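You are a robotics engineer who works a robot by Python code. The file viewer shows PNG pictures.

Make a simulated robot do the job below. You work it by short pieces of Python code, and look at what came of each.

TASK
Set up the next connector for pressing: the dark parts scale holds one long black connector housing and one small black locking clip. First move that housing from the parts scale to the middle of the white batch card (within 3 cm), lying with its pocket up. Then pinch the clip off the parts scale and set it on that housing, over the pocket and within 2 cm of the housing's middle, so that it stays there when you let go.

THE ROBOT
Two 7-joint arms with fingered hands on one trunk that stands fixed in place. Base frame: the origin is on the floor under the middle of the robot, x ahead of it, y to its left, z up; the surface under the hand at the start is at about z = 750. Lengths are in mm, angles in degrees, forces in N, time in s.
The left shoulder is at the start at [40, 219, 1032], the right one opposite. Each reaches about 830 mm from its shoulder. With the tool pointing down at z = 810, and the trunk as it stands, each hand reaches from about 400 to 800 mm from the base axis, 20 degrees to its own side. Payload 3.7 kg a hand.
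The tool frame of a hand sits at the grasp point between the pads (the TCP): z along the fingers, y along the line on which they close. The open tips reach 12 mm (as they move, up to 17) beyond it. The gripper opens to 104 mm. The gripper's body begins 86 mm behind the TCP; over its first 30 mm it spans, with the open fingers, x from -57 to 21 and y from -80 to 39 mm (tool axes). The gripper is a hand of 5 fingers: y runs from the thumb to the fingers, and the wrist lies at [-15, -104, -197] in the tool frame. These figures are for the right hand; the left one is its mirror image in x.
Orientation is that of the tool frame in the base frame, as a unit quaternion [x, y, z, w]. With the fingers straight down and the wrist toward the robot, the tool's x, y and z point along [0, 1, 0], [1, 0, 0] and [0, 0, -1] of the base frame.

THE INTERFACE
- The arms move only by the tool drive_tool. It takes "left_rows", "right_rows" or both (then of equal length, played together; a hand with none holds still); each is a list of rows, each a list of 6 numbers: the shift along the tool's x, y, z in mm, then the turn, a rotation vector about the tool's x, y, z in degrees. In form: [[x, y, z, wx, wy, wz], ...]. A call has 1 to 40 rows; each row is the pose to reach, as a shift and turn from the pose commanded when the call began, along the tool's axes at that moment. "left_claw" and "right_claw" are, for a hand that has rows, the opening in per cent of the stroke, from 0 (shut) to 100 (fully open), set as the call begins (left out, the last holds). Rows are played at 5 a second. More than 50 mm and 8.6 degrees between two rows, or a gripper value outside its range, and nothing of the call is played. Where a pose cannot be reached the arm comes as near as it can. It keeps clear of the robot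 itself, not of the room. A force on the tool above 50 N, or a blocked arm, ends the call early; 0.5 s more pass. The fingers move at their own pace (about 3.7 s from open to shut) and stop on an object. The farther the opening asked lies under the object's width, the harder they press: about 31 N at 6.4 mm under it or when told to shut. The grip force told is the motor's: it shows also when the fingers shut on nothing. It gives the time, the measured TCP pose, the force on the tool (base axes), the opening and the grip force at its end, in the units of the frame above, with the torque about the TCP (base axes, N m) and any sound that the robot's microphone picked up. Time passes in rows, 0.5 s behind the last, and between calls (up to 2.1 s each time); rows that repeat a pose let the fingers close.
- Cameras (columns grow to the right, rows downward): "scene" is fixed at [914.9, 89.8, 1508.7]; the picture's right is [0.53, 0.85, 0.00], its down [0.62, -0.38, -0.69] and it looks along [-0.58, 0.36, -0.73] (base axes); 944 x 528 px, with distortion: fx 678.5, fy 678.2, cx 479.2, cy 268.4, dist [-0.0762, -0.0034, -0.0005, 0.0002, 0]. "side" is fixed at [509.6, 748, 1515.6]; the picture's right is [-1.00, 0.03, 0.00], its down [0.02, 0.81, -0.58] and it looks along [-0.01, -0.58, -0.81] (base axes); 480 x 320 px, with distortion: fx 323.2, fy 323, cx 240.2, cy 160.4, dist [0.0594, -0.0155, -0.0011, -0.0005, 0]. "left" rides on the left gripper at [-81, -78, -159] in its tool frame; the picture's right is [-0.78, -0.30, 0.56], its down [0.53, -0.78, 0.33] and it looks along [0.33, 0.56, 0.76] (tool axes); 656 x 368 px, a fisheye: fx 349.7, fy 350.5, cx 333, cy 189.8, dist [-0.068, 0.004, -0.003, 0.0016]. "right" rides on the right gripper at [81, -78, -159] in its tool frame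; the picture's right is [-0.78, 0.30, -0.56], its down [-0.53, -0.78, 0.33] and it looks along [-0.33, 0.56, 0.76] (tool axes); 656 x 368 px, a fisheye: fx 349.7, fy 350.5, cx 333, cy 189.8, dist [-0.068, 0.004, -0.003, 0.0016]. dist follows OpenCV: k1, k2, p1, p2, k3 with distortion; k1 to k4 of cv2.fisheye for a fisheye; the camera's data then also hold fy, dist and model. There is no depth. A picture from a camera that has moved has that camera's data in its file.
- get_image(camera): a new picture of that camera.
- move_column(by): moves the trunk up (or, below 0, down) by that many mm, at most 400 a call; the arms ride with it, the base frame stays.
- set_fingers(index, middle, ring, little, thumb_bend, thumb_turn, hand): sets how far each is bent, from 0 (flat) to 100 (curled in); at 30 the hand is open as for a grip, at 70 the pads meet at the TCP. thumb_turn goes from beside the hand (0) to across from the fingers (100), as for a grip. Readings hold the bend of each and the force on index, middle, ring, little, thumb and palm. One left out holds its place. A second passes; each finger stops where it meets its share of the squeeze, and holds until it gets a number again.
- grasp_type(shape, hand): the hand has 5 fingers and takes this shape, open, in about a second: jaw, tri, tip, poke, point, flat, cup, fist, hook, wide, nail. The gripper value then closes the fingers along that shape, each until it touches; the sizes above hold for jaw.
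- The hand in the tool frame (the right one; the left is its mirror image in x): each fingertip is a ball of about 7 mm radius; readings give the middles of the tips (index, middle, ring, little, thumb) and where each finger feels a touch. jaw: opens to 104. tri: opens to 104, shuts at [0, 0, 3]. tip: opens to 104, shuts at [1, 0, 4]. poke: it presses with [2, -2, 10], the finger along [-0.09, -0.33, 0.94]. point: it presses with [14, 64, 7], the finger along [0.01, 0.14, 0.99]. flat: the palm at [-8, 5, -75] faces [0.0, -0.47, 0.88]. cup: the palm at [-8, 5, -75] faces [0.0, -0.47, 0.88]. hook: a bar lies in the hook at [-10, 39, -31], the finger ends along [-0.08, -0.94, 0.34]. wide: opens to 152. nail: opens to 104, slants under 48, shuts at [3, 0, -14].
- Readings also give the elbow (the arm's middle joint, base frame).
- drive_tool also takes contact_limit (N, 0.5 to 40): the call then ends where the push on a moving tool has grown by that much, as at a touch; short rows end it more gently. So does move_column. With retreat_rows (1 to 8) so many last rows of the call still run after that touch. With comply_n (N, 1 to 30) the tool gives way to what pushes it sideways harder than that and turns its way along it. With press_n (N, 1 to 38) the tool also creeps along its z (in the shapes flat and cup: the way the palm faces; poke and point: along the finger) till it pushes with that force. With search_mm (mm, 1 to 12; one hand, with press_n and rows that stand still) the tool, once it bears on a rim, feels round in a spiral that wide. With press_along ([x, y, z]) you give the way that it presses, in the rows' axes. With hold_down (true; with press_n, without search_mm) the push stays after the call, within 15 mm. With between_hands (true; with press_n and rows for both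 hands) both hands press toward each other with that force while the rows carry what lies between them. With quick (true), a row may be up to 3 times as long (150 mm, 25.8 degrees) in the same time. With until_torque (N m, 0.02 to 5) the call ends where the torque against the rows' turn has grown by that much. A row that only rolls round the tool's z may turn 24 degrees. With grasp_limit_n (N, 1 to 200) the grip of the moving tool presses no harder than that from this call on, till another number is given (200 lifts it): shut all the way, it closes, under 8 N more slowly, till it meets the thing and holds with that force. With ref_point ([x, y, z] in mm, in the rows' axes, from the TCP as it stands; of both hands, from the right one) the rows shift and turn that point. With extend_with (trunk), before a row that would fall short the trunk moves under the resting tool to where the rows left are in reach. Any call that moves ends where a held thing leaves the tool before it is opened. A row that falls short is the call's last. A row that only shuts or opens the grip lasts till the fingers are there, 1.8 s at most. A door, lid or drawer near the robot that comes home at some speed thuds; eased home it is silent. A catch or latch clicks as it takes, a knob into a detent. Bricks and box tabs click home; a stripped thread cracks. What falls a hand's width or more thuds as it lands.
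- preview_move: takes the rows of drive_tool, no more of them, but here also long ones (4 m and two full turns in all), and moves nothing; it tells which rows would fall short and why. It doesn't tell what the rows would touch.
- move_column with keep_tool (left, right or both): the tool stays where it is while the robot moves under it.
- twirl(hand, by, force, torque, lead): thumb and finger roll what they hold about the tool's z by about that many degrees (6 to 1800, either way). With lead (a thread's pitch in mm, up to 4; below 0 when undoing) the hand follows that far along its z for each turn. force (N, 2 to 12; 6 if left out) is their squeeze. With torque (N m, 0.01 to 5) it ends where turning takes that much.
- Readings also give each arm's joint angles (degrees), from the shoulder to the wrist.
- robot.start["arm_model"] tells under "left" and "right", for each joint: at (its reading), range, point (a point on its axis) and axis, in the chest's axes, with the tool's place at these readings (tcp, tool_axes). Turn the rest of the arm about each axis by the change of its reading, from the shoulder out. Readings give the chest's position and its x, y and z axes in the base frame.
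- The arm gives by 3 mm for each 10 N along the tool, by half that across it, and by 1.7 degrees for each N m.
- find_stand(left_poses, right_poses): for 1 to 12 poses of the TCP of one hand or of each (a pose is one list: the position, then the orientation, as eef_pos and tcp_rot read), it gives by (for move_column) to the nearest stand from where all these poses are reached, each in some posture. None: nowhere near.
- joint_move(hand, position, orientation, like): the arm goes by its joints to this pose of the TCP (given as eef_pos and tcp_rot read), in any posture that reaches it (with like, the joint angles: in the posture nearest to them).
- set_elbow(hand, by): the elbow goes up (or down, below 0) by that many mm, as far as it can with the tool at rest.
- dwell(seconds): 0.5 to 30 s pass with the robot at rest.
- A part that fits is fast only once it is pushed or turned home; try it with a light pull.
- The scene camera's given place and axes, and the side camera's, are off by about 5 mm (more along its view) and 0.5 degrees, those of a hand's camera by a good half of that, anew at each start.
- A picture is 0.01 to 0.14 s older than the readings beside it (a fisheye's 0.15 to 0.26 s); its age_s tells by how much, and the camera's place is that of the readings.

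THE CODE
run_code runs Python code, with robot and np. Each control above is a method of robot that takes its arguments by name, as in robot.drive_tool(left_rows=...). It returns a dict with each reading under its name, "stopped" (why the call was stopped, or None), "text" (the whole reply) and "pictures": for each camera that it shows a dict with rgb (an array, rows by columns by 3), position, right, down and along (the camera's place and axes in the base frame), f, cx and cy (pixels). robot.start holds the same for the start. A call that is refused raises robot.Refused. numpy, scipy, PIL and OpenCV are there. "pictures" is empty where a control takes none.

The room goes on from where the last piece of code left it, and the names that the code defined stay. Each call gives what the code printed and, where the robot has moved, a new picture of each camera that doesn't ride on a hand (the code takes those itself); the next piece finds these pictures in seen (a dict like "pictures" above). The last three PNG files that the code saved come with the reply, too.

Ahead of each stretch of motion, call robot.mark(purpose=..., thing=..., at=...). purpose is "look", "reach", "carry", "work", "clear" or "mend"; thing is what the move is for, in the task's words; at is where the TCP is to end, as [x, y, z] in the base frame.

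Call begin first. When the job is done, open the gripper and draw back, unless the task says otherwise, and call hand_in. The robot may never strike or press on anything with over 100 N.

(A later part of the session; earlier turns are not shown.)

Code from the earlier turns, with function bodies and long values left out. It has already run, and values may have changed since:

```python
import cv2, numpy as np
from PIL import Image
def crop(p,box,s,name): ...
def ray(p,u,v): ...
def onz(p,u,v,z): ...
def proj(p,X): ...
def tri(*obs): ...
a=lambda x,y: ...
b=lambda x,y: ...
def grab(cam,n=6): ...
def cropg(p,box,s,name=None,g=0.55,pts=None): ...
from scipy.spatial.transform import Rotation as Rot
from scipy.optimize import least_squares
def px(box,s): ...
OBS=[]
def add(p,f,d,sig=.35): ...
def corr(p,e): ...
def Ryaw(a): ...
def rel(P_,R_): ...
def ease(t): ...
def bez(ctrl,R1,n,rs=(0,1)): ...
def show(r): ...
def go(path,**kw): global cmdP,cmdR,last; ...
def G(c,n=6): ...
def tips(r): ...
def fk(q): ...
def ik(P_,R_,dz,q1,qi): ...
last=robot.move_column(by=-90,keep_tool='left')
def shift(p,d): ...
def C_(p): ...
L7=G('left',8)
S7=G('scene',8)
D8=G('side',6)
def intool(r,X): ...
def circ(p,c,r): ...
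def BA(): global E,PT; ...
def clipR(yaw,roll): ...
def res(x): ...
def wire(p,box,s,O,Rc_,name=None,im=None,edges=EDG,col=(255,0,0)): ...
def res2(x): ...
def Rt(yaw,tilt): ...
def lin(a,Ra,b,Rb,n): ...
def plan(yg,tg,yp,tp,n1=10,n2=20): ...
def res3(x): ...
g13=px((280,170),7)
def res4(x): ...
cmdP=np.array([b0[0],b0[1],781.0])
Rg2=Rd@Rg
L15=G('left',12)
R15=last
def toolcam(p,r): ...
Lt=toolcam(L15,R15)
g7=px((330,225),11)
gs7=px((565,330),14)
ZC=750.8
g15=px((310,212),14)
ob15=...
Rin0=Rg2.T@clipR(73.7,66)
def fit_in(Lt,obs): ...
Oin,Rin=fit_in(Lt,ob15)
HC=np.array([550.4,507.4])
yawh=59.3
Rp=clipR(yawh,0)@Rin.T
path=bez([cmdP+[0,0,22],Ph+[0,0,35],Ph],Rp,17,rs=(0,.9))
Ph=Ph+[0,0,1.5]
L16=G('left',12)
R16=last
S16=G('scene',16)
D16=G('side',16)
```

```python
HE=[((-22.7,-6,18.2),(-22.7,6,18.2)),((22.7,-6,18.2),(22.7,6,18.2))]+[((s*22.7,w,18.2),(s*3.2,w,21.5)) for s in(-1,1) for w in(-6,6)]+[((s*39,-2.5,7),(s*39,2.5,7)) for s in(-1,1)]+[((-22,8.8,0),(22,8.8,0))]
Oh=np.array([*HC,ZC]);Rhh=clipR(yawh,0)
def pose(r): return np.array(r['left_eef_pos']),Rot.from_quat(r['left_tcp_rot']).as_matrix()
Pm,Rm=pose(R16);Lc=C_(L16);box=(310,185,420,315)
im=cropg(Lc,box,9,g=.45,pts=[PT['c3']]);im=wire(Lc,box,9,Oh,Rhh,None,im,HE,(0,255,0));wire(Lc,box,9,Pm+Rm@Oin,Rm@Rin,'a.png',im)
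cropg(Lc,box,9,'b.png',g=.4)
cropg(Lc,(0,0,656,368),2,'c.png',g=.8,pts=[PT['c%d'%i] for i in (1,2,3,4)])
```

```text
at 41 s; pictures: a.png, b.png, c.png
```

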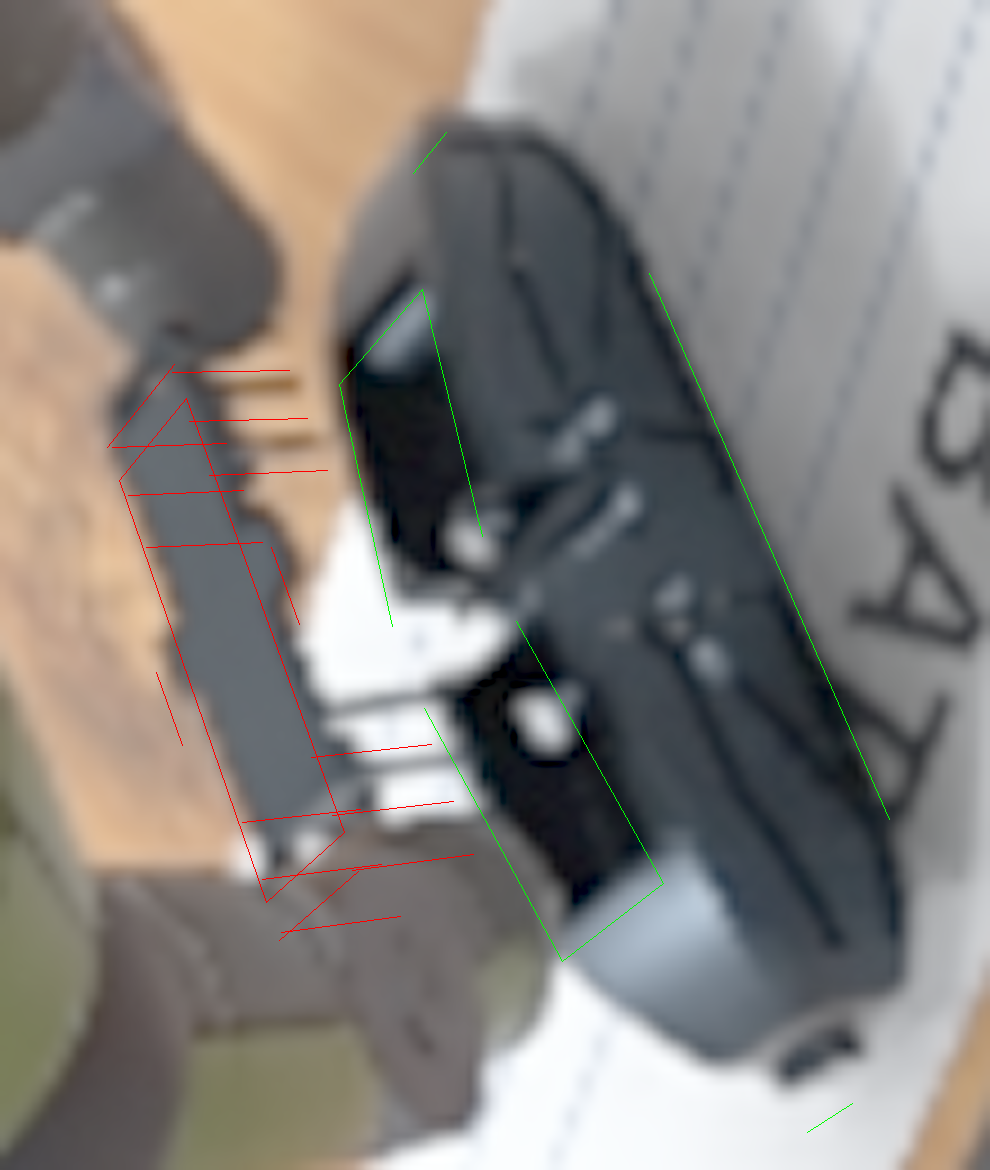

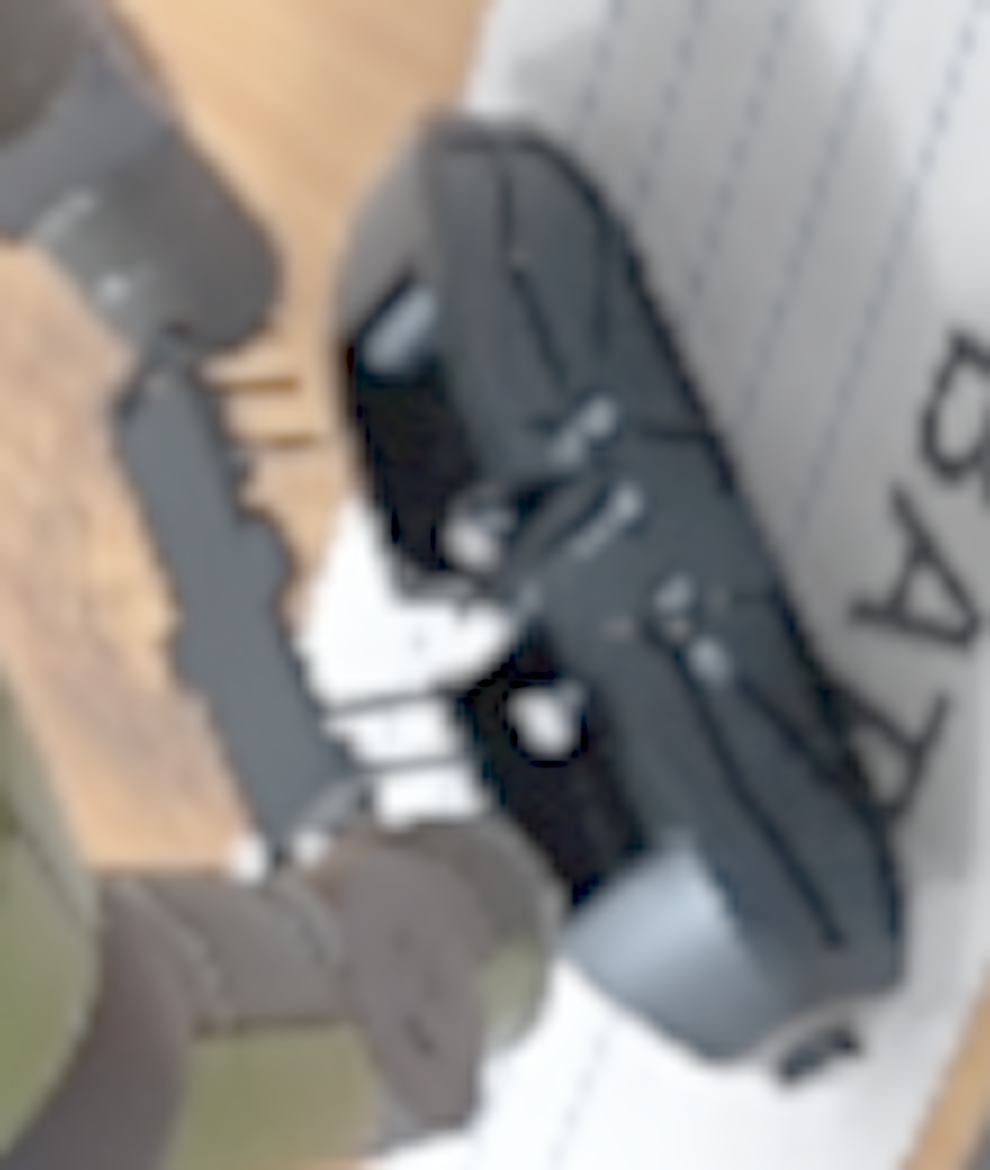

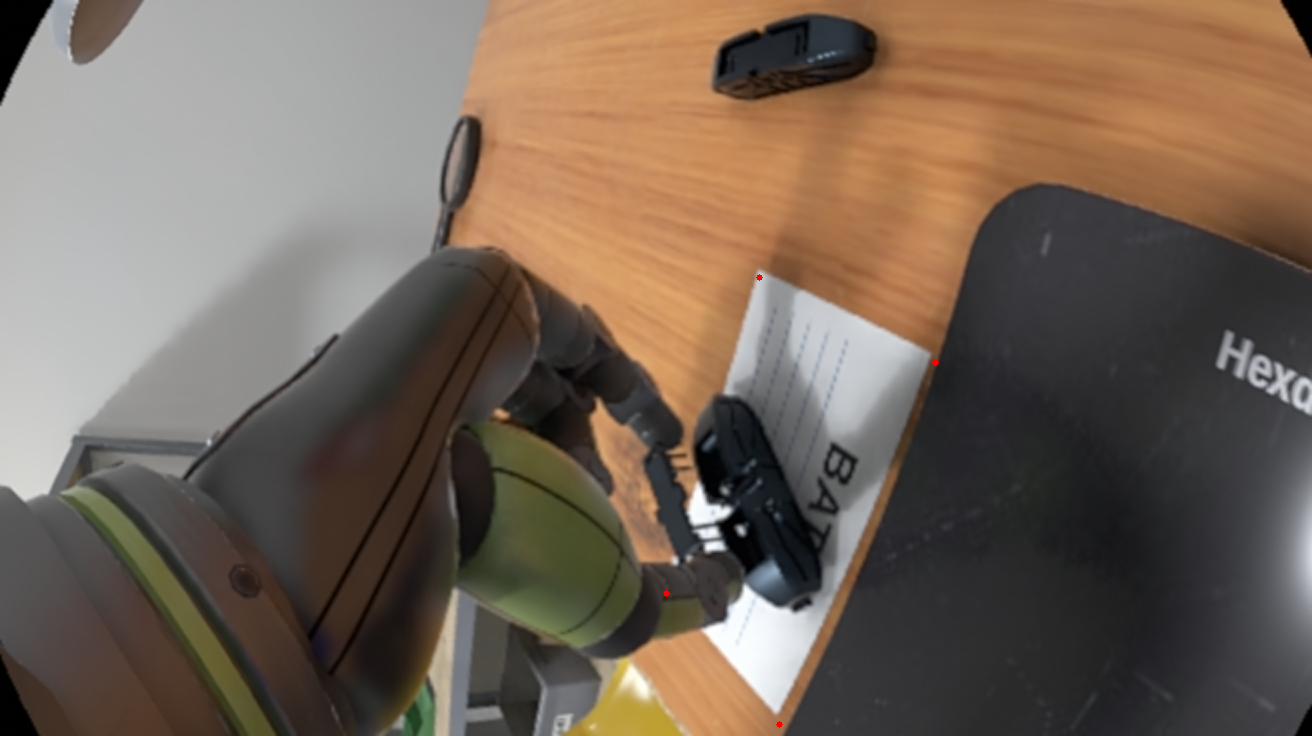

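```python
for nm,p,r in [(i,globals()['L%d'%i],globals()['R%d'%i]) for i in (1,2,3,4,5,6,7,8,9,10,11,12,13,14,15,16)]:
    Pm_,Rm_=pose(r);print(nm,Rm_.T@(p['position']-Pm_),(Rm_.T@p['along']).round(4).tolist())
for i in range(3): print(robot.get_image(camera='left')['pictures']['left']['position'])
def sub(p,c,h=12,s=14):
    x,y=int(c[0]),int(c[1]);y=min(y,368-h);print((x-h,y-h));return cropg(p,(x-h,y-h,x+h,y+h),s,g=1)
Image.fromarray(np.hstack([sub(L16,c) for c in [(379,135),(466,177),(389,356)]])).save('a.png')
cropg(L16,(310,212,370,288),14,'b.png',g=.5)
```

```text
1 [ -79.06  -78.3  -158.57] [0.3327, 0.5566, 0.7612]
2 [ -80.71  -78.51 -159.59] [0.3357, 0.5536, 0.7622]
3 [ -81.19  -77.16 -157.29] [0.3331, 0.5553, 0.762]
4 [ -80.57  -77.61 -158.19] [0.3344, 0.5556, 0.7613]
5 [ -80.88  -79.5  -158.58] [0.3342, 0.5555, 0.7614]
6 [ -79.96  -78.45 -159.3 ] [0.3337, 0.5548, 0.7622]
7 [ -81.01  -77.26 -158.6 ] [0.3354, 0.5529, 0.7628]
8 [ -79.13  -77.13 -158.61] [0.3314, 0.5546, 0.7632]
9 [ -79.86  -77.85 -159.1 ] [0.3308, 0.5564, 0.7622]
10 [ -78.99  -78.43 -160.3 ] [0.3323, 0.5587, 0.7599]
11 [ -79.09  -78.77 -157.32] [0.3326, 0.5563, 0.7615]
12 [ -81.21  -76.09 -158.72] [0.3349, 0.5546, 0.7618]
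13 [ -80.69  -76.89 -157.69] [0.3337, 0.5537, 0.7629]
14 [ -80.57  -78.27 -159.83] [0.3358, 0.5564, 0.7601]
15 [ -80.92  -79.18 -158.37] [0.3322, 0.5571, 0.7611]
16 [ -80.73  -76.03 -157.57] [0.3322, 0.5566, 0.7615]
[639.4 370.6 893.9]
[639.4 370.6 893.9]
[639.4 370.6 893.9]
(367, 123)
(454, 165)
(377, 344)
at 41 s; pictures: a.png, b.png
```

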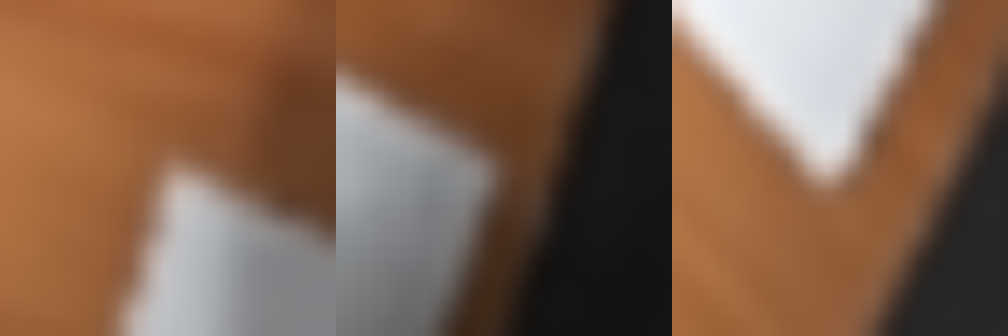

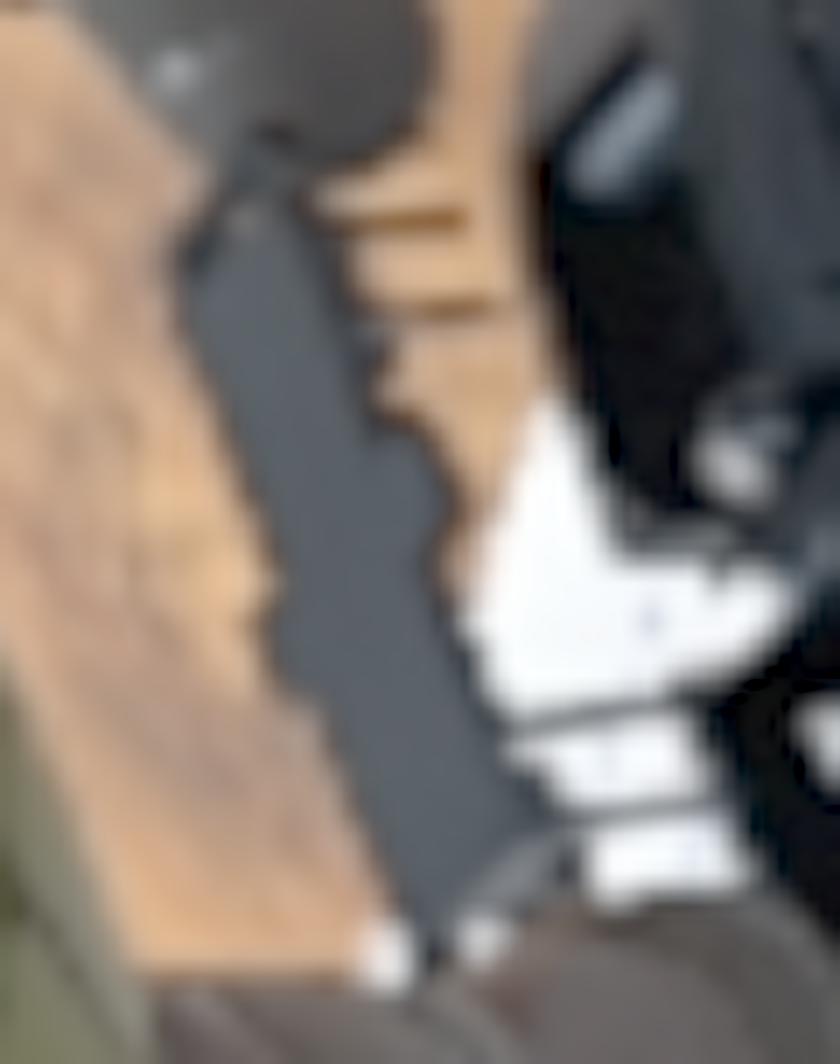

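```python
idx=[1,2,3,4,5,6,7,8,9,10,12,13,14,15,16]
mt=np.mean([pose(globals()['R%d'%i])[1].T@(globals()['L%d'%i]['position']-pose(globals()['R%d'%i])[0]) for i in idx],0)
mR=Rot.from_matrix([pose(globals()['R%d'%i])[1].T@np.stack([globals()['L%d'%i][k] for k in('right','down','along')],1) for i in idx]).mean().as_matrix()
add(L16,lambda x,y:(x,y),dict(c3=px((367,123),14)(172,158),c4=px((454,165),14)(503-336,160),c1=px((377,344),14)(828-672,200)))
g16=px((310,185),9)
add(L16,g16,dict(q1=(568,910),q2=(648,845),q3=(418,268),q5=(818,1057)),.8)
add(L7,g7,dict(q1=(862,365),q2=(785,185),q3=(195,510),q5=(1090,175)),1.0)
add(S7,gs7,dict(q1=(243,343),q2=(247,445),q5=(80,472)),.5)
add(S16,px((560,330),14),dict(q3=(805,440)),.6)
BA();print(L16['dd'])
Lt=dict(L16);Lt['position']=mt;Lt['right'],Lt['down'],Lt['along']=mR.T;Lt=corr(Lt,E['left']);print(Lt['position'])
for uv,m in [(g13(338,250),(0.3,32.2,4)),(g13(357,308),(0,25.7,3.9)),(g13(572,918),(0,-32.6,3.1)),(g13(548,833),(0.3,-25.3,2.9))]:
    o,d=ray(Lt,*uv);m=np.array(m,float);print(o+d*((m-o)@d)-m)
Oin,Rin=fit_in(Lt,ob15);print(Rin.T@(np.array([0,0,3.5])-Oin))
Lc=C_(L16);Mw=np.stack([Lc[k] for k in('right','down','along')],1);Mt=np.stack([Lt[k] for k in('right','down','along')],1)
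Rw=Mw@Mt.T;Pw=Lc['position']-Rw@Lt['position'];print('tcp by vision',Pw,cmdP)
d=PT['q3']-PT['q2'];yh=np.degrees(np.arctan2(d[1],d[0]));HC2=(PT['q1']+PT['q3'])/2;print(yh,HC2,np.linalg.norm(d),np.linalg.norm(PT['q1']-PT['q2']))
print('clip in housing',Rhh.T@(Pw+Rw@Oin-[*HC2[:2],ZC]),Rhh.T@Rw@Rin,'tips',Rhh.T@(Pw+Rw@[0,0,3.5]-[*HC2[:2],ZC]))
```

```text
cost 27.213534160606386 279
{'scene': array([ 1.73,  1.6 ,  2.42, -0.08,  0.11,  0.1 ]), 'side': array([ 1.17,  1.14, -1.68, -0.28,  0.18,  0.24]), 'left': array([-2.07,  1.73, -4.87, -0.04, -0.06, -0.2 ]), 'right': array([-0.32, -1.09, -3.79,  0.02, -0.04,  0.15])}
c1 [485.01 472.04 751.08]
c2 [486.76 548.75 751.01]
c3 [614.8  545.46 751.03]
c4 [612.7  468.69 751.05]
d1 [452.18 400.9  768.56]
d2 [477.   400.84 768.62]
d3 [477.03 339.65 768.52]
d4 [452.28 339.91 768.55]
k1 [617.75 419.84 777.38]
k2 [627.7  417.28 777.39]
k3 [636.06 446.96 777.39]
k4 [626.69 449.26 777.38]
p1 [534.46 383.57 786.7 ]
p2 [540.17 373.53 786.6 ]
p3 [579.2  397.1  787.22]
q1 [533.34 493.04 767.43]
q2 [543.34 486.12 769.18]
q3 [566.53 524.52 769.03]
q5 [531.34 476.16 757.6 ]
t1 [619.46 435.89 777.54]
t2 [634.83 430.77 777.45]
[-0.57 -0.49 -0.23 -0.01 -0.02  0.07]
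[ -79.46  -81.21 -162.97]
[ 0.38  0.49 -0.52]
[ 0.68  0.59 -0.71]
[ 0.64  0.63 -0.5 ]
[-0.13  0.61 -0.15]
[ 0.24 -0.32  5.55  0.95  3.14 -0.46] 12.776251893488515 [0.53 0.55 1.02 0.9  1.35 0.59]
[0.37 1.14 1.71]
tcp by vision [552.49 507.   786.47] [552.01 507.06 787.39]
58.86398972669077 [549.94 508.78 768.23] 44.85919748503749 12.28457062915842
clip in housing [-0.68  0.4  30.83] [[ 1.  0.  0.]
 [-0.  1. -0.]
 [-0.  0.  1.]] tips [-0.31  1.53 32.55]
at 41 s; pictures: none, as the robot has not moved
```

```python
b1=cmdP+Rhh[:,0]*1.0+Rhh[:,1]*0.2
go([(b1+[0,0,-d],Rp) for d in (1.5,3,4.5,5.5,6.3,7,7.7,8.4,9.1,9.8)],contact_limit=1.0)
L17=G('left',12);R17=last;S17=G('scene',16);D17=G('side',16)
cropg(L17,(310,185,420,315),9,'a.png',g=.45)
cropg(S17,(560,330,640,395),14,'b.png',g=.55)
Image.fromarray(np.hstack([sub(L17,c) for c in [(374,132),(462,173),(382,356)]])).save('c.png')
```

```text
t 43.3 stopped stopped in row 10 (left hand): the force on the tool changed by as much as was asked; the commanded pose now lies on the row's line, as far along as the tool got
  eef_pos [552.2, 507.7, 779.3]
  tcp_rot [0.253, 0.939, 0.05, -0.226]
  force [-0.8, -0.8, -0.9]
  grip_width 35.0
  grasp_force 2.6
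  finger forces [2.1, 0.1, 0.1, 0.0, 2.0, 0.0]
  fingertips [[0.2, 26.0, 3.4], [9.2, -4.1, -51.7], [25.5, -6.0, -59.9], [36.7, -7.7, -65.0], [0.9, -25.3, 2.7]]
  bend [56.0, 96.0, 98.0, 99.0, 57.0, 100.0]
  joint angles [-62.2, 146.0, 30.4, 58.6, 90.3, -79.6, 67.1]
  left_touch [[0.1, 19.2, 3.8], None, None, None, [-1.0, -19.5, 2.4]]
(362, 120)
(450, 161)
(370, 344)
at 43 s; pictures: scene, side, a.png, b.png, c.png
```

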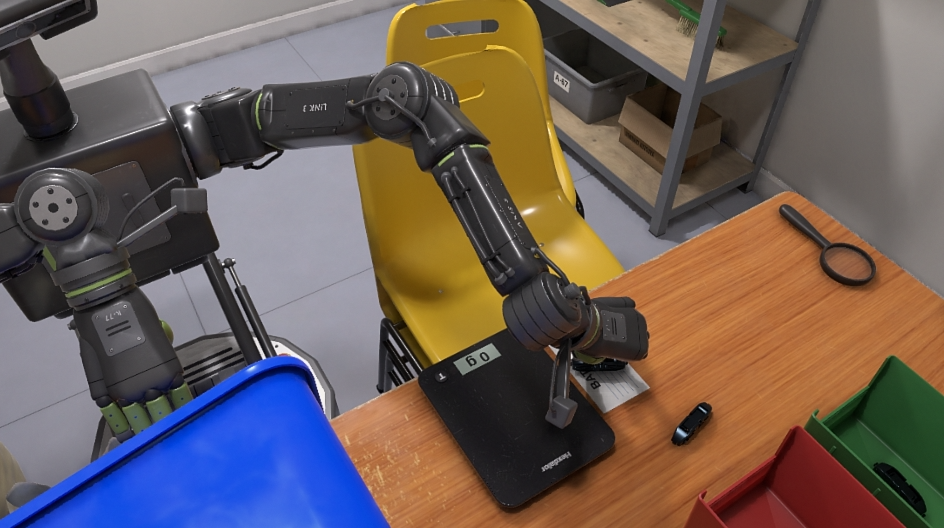

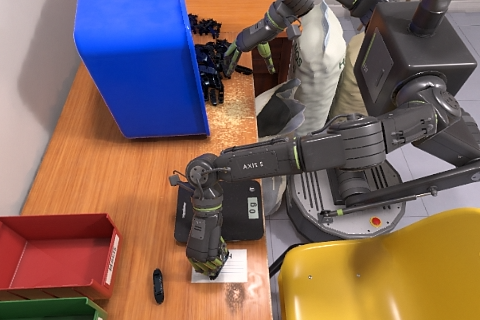

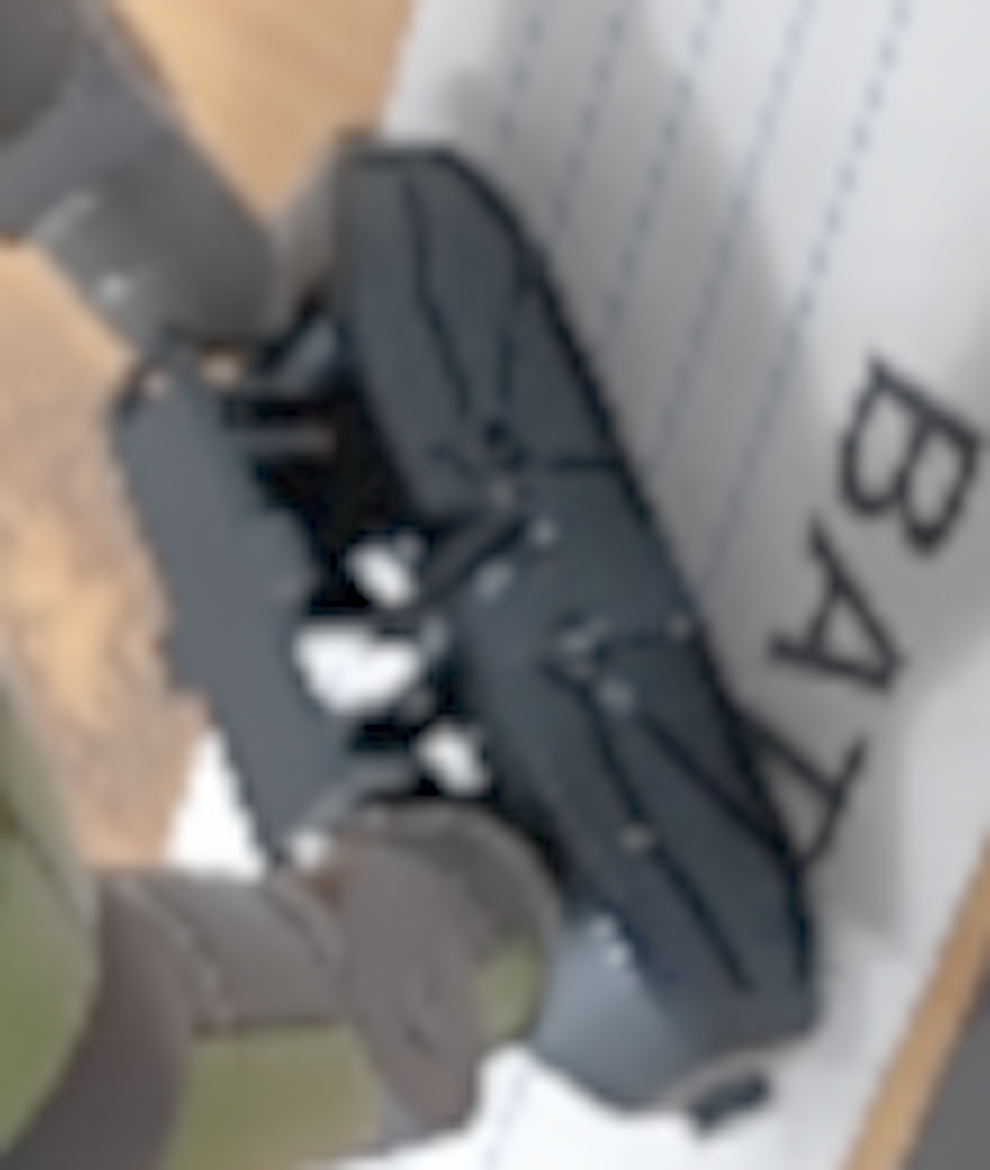

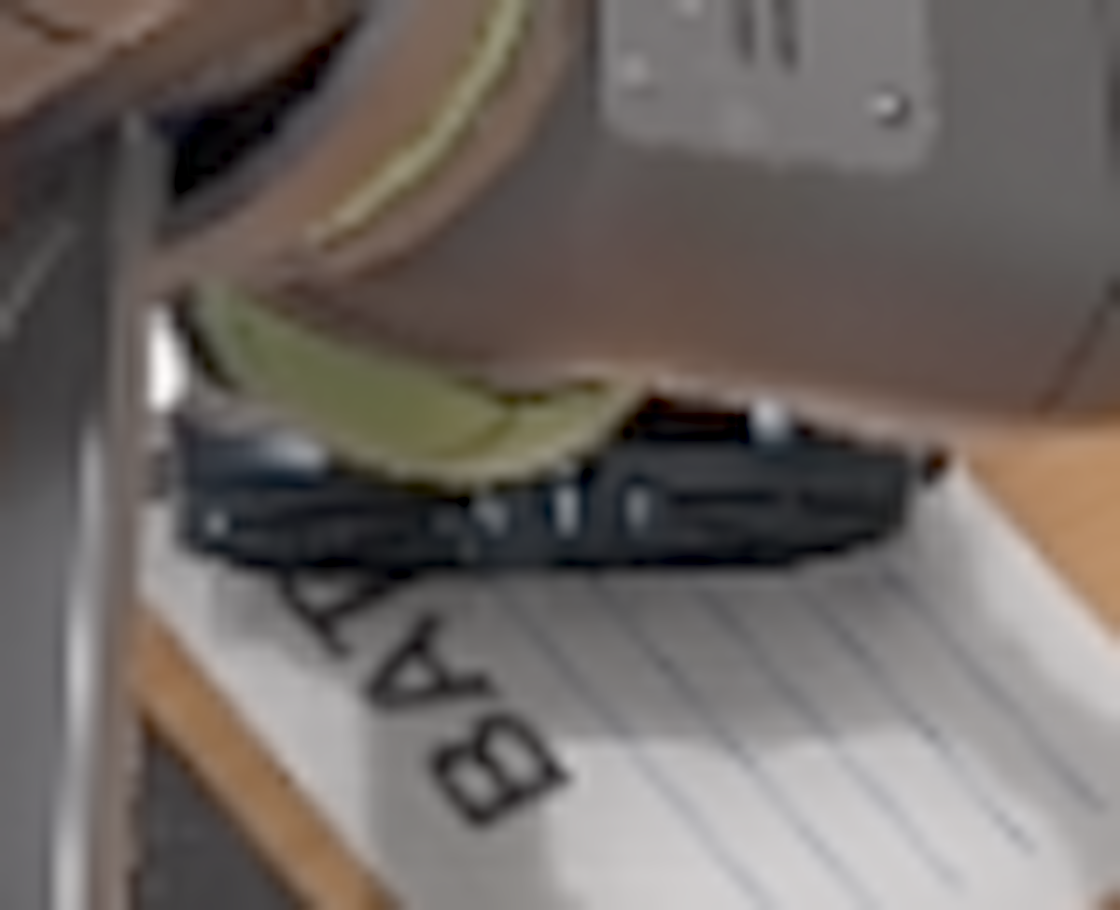

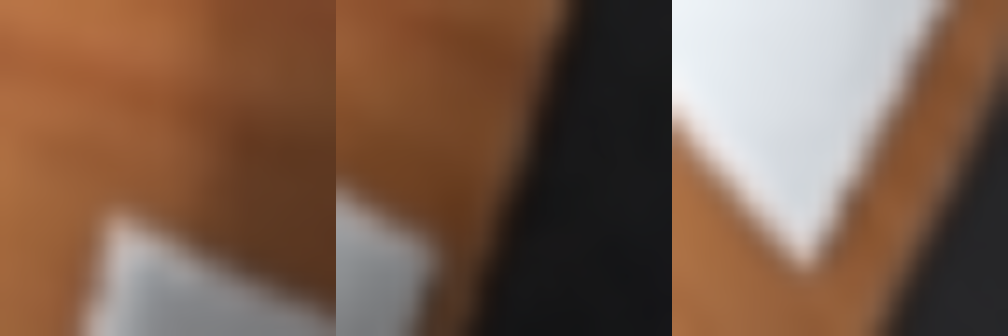

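```python
o17=dict(c3=px((362,120),14)(115,208),c4=px((450,161),14)(442-336,248),c1=px((370,344),14)(806-672,277))
o16={o[1]:o[2] for o in OBS if o[0] is L16}
Lc=C_(L16)
s=least_squares(lambda x:np.concatenate([proj(shift(Lc,np.r_[x,0,0,0]),PT[k])[0]-proj(Lc,PT[k])[0]-(np.array(v)-o16[k]) for k,v in o17.items()]),[0,0,-8]);print(s.x,Rhh.T@s.x,s.cost)
Lc17=shift(Lc,np.r_[s.x,0,0,0]);Lc17['avg']=L17['avg'];Pw17=Pw+s.x;Oh=np.array([*HC2[:2],ZC])
print('clip',Rhh.T@(Pw17+Rw@Oin-Oh))
box=(310,185,420,315)
im=wire(Lc17,box,9,Oh,Rhh,None,None,HE,(0,255,0));wire(Lc17,box,9,Pw17+Rw@Oin,Rw@Rin,'a.png',im)
for nm,uv in [('thumb',g13(548,833)),('index',g13(357,308)),('leg13.6',g15(465,218)),('leg-13.6',g15(700,812))]:
    o,d=ray(Lc17,*uv);o=Rhh.T@(o-Oh);d=Rhh.T@d
    print(nm,[o+d*(z-o[2])/d[2] for z in (20,22,24,26)])
```

```text
[ 1.37  1.12 -7.99] [ 1.67  0.6  -7.99] 0.09683183005760376
clip [ 0.99  1.   22.84]
thumb [array([-20.63,  -4.87,  20.  ]), array([-21.55,  -2.28,  22.  ]), array([-22.47,   0.3 ,  24.  ]), array([-23.39,   2.88,  26.  ])]
index [array([31.76, -4.58, 20.  ]), array([29.96, -2.  , 22.  ]), array([28.16,  0.58, 24.  ]), array([26.36,  3.15, 26.  ])]
leg13.6 [array([17.2,  2.1, 20. ]), array([15.65,  4.57, 22.  ]), array([14.09,  7.03, 24.  ]), array([12.54,  9.5 , 26.  ])]
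leg-13.6 [array([-12.  ,   2.72,  20.  ]), array([-13.07,   5.17,  22.  ]), array([-14.14,   7.63,  24.  ]), array([-15.2 ,  10.08,  26.  ])]
at 43 s; pictures: a.png
```

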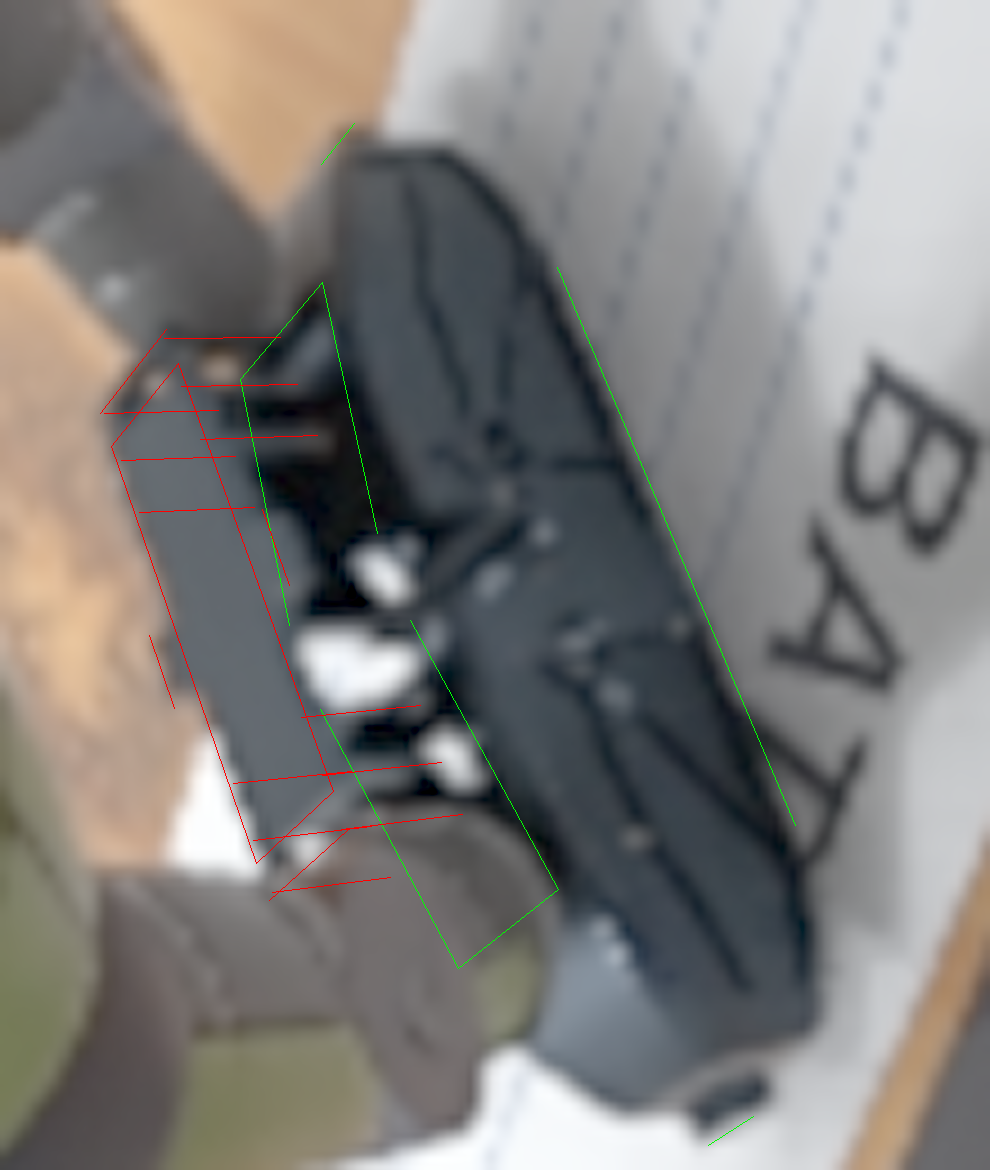

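```python
cmdP=np.array([b1[0],b1[1],779.4]);cmdR=Rp
robot.mark(purpose='clear',thing='locking clip',at=[552,490,900])
go([(cmdP.copy(),Rp)]*3,left_claw=48)
L18=G('left',12);R18=last
cropg(L18,(300,175,420,325),8,'a.png',g=.45)
```

```text
t 44.8 stopped None
  eef_pos [552.2, 507.7, 779.4]
  tcp_rot [0.253, 0.939, 0.05, -0.226]
  force [0.3, 0.9, 1.2]
  grip_width 49.6
  grasp_force 0.0
  finger forces [0.0, 0.0, 0.0, 0.1, 0.0, 0.1]
  fingertips [[0.4, 31.6, 3.2], [8.7, -3.9, -47.6], [24.6, -7.3, -55.0], [36.9, -8.3, -62.1], [0.0, -32.8, 3.0]]
  bend [50.0, 93.0, 95.0, 96.0, 52.0, 100.0]
  joint angles [-62.2, 146.0, 30.4, 58.6, 90.3, -79.6, 67.1]
at 45 s; pictures: scene, side, a.png
```

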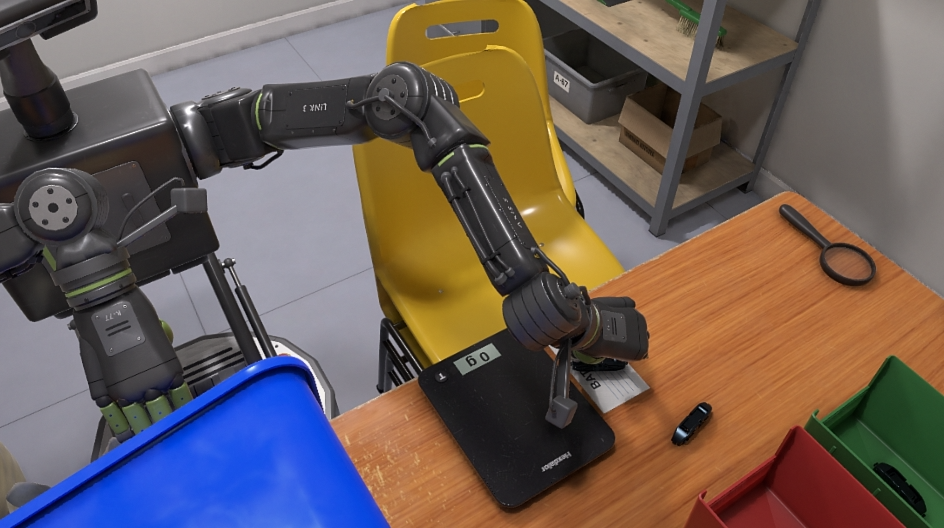

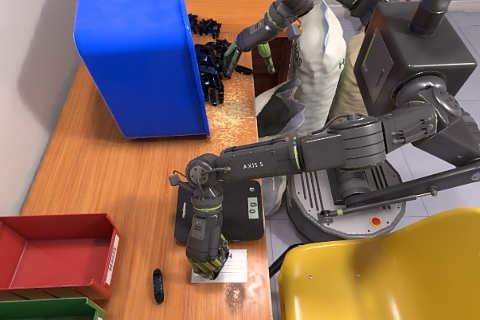

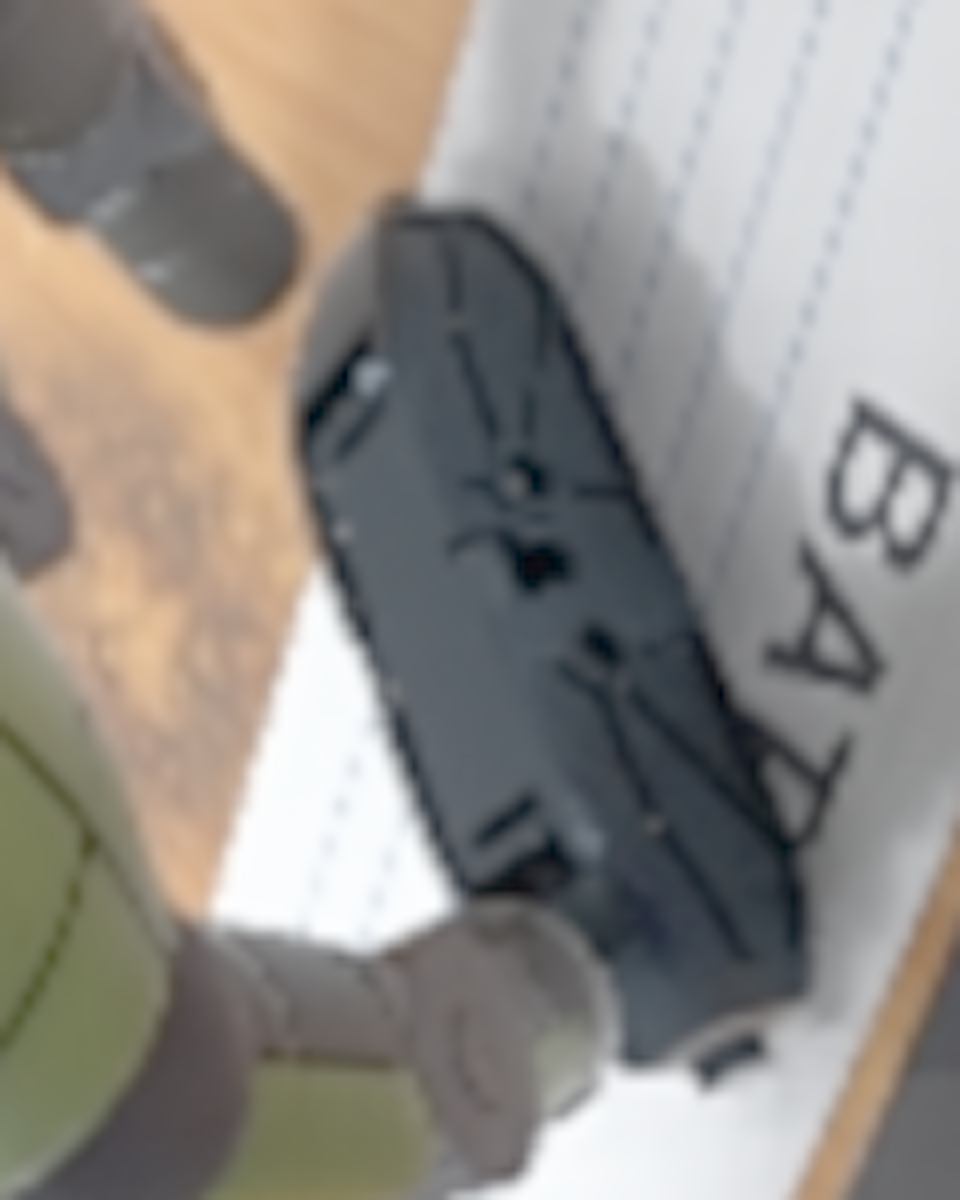

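```python
Pe=np.array([500,470,910.])
path=bez([cmdP+[0,0,50],cmdP+[0,0,100],Pe],Ryaw(45),12,rs=(.2,1))
t=robot.preview_move(left_rows=[rel(*q) for q in path])['text'];print(t);assert t.startswith('every')
robot.mark(purpose='clear',thing='locking clip',at=[500,470,910])
go(path,left_claw=100)
S19=G('scene',12);D19=G('side',12);L19=G('left',8)
cropg(S19,(540,315,660,420),9,'a.png',g=.5)
Image.fromarray(L19['rgb']).resize((1312,736),Image.BICUBIC).save('b.png')
print('housing-card',HC2[:2]-np.mean([PT['c%d'%i][:2] for i in range(1,5)],0))
g18=px((300,175),8)
print('clip ends',[Rhh.T@(onz(Lc17,*g18(*u),ZC+19)-Oh) for u in [(360,430),(503,822)]])
```

```text
every row is in reach
left fingertips at the last pose, as now bent (base frame): [[523.0, 493.0, 906.0], [491.0, 474.0, 956.0], [477.0, 483.0, 964.0], [468.0, 491.0, 971.0], [477.0, 447.0, 906.0]]
t 47.7 stopped None
  eef_pos [499.8, 469.9, 908.3]
  tcp_rot [0.38, 0.925, -0.001, -0.002]
  force [-0.6, 0.3, 1.4]
  grip_width 97.3
  grasp_force 0.0
  finger forces [0.1, 0.0, 0.1, 0.1, 0.0, 0.0]
  fingertips [[0.5, 58.3, 1.7], [8.7, -3.9, -47.6], [24.6, -7.3, -55.0], [36.9, -8.3, -62.1], [0.2, -58.5, 1.1]]
  bend [30.0, 93.0, 95.0, 96.0, 35.0, 97.0]
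  joint angles [-25.7, 122.1, 32.1, 92.8, 84.7, -75.5, 68.3]
housing-card [0.12 0.04]
clip ends [array([16.36,  2.07, 19.  ]), array([-16.48,   1.43,  19.  ])]
at 50 s; pictures: scene, side, a.png, b.png
```

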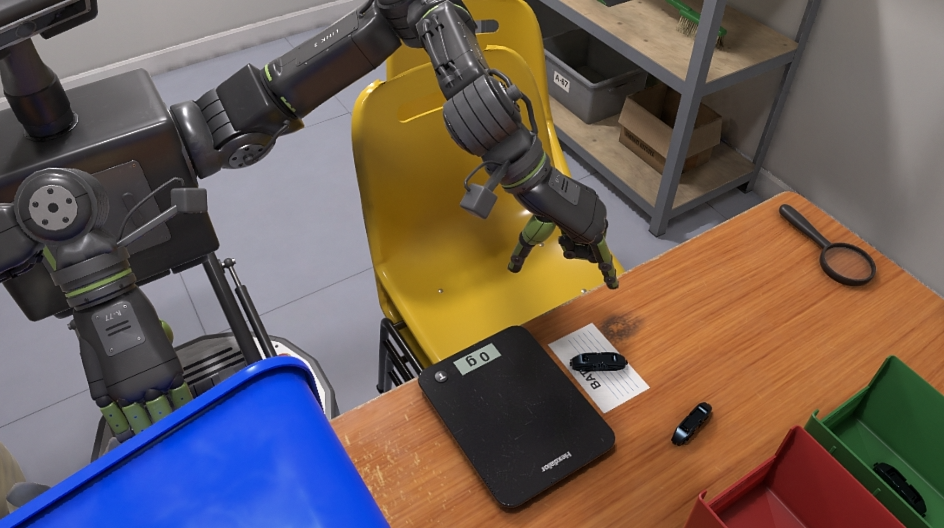

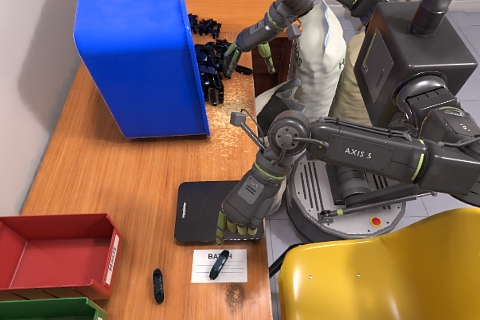

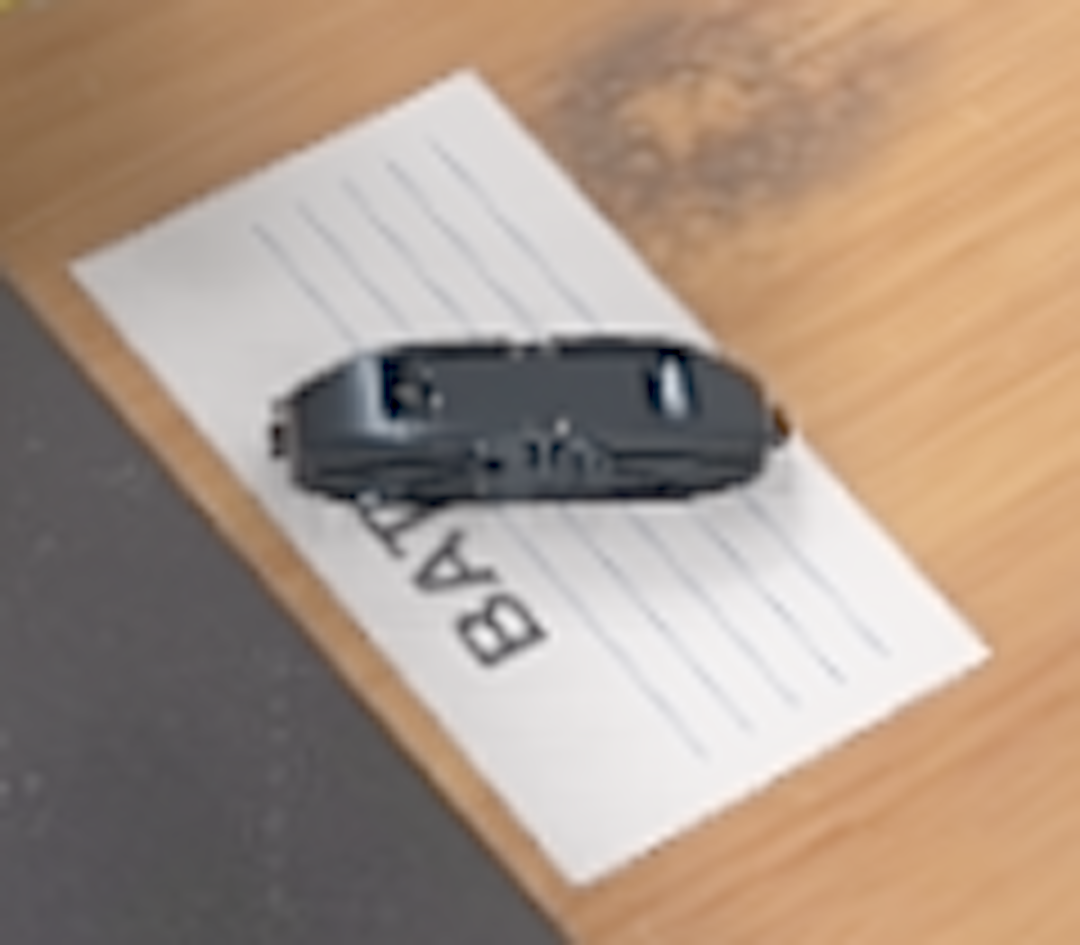

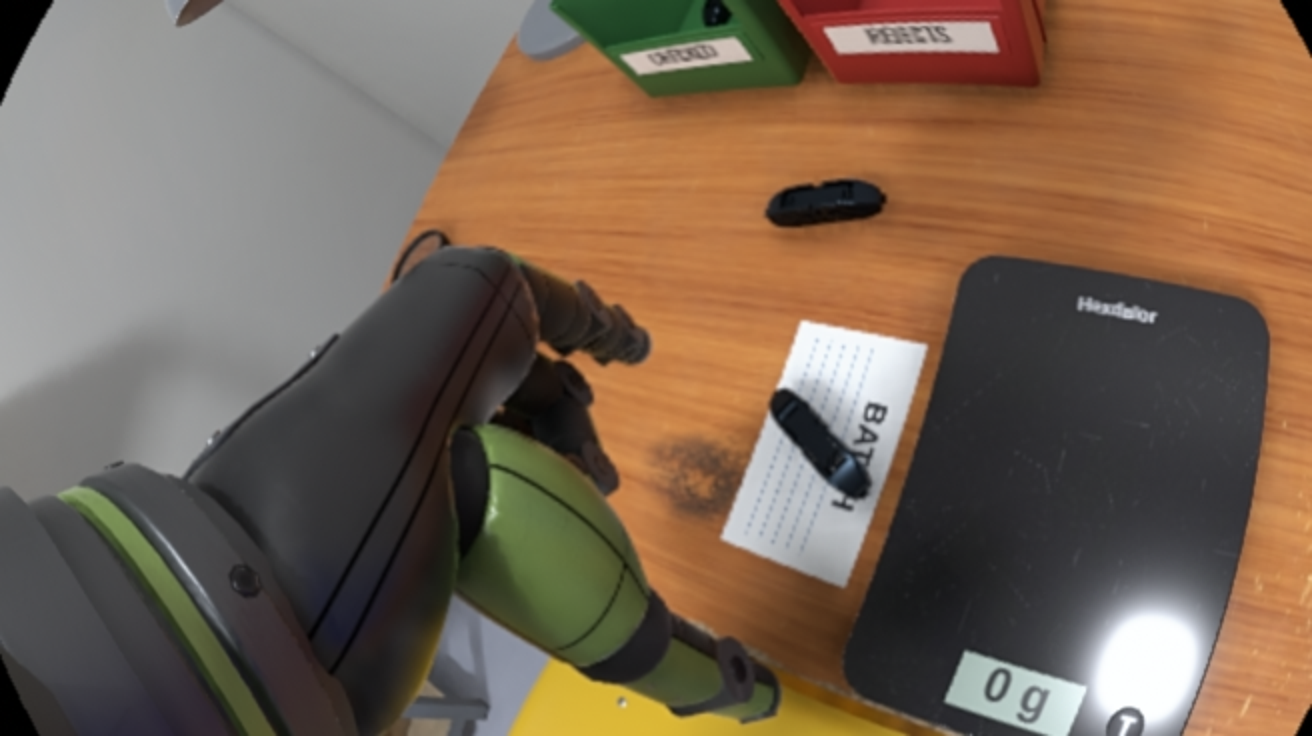

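Request:
hand_in()

```text
Handed in.
```

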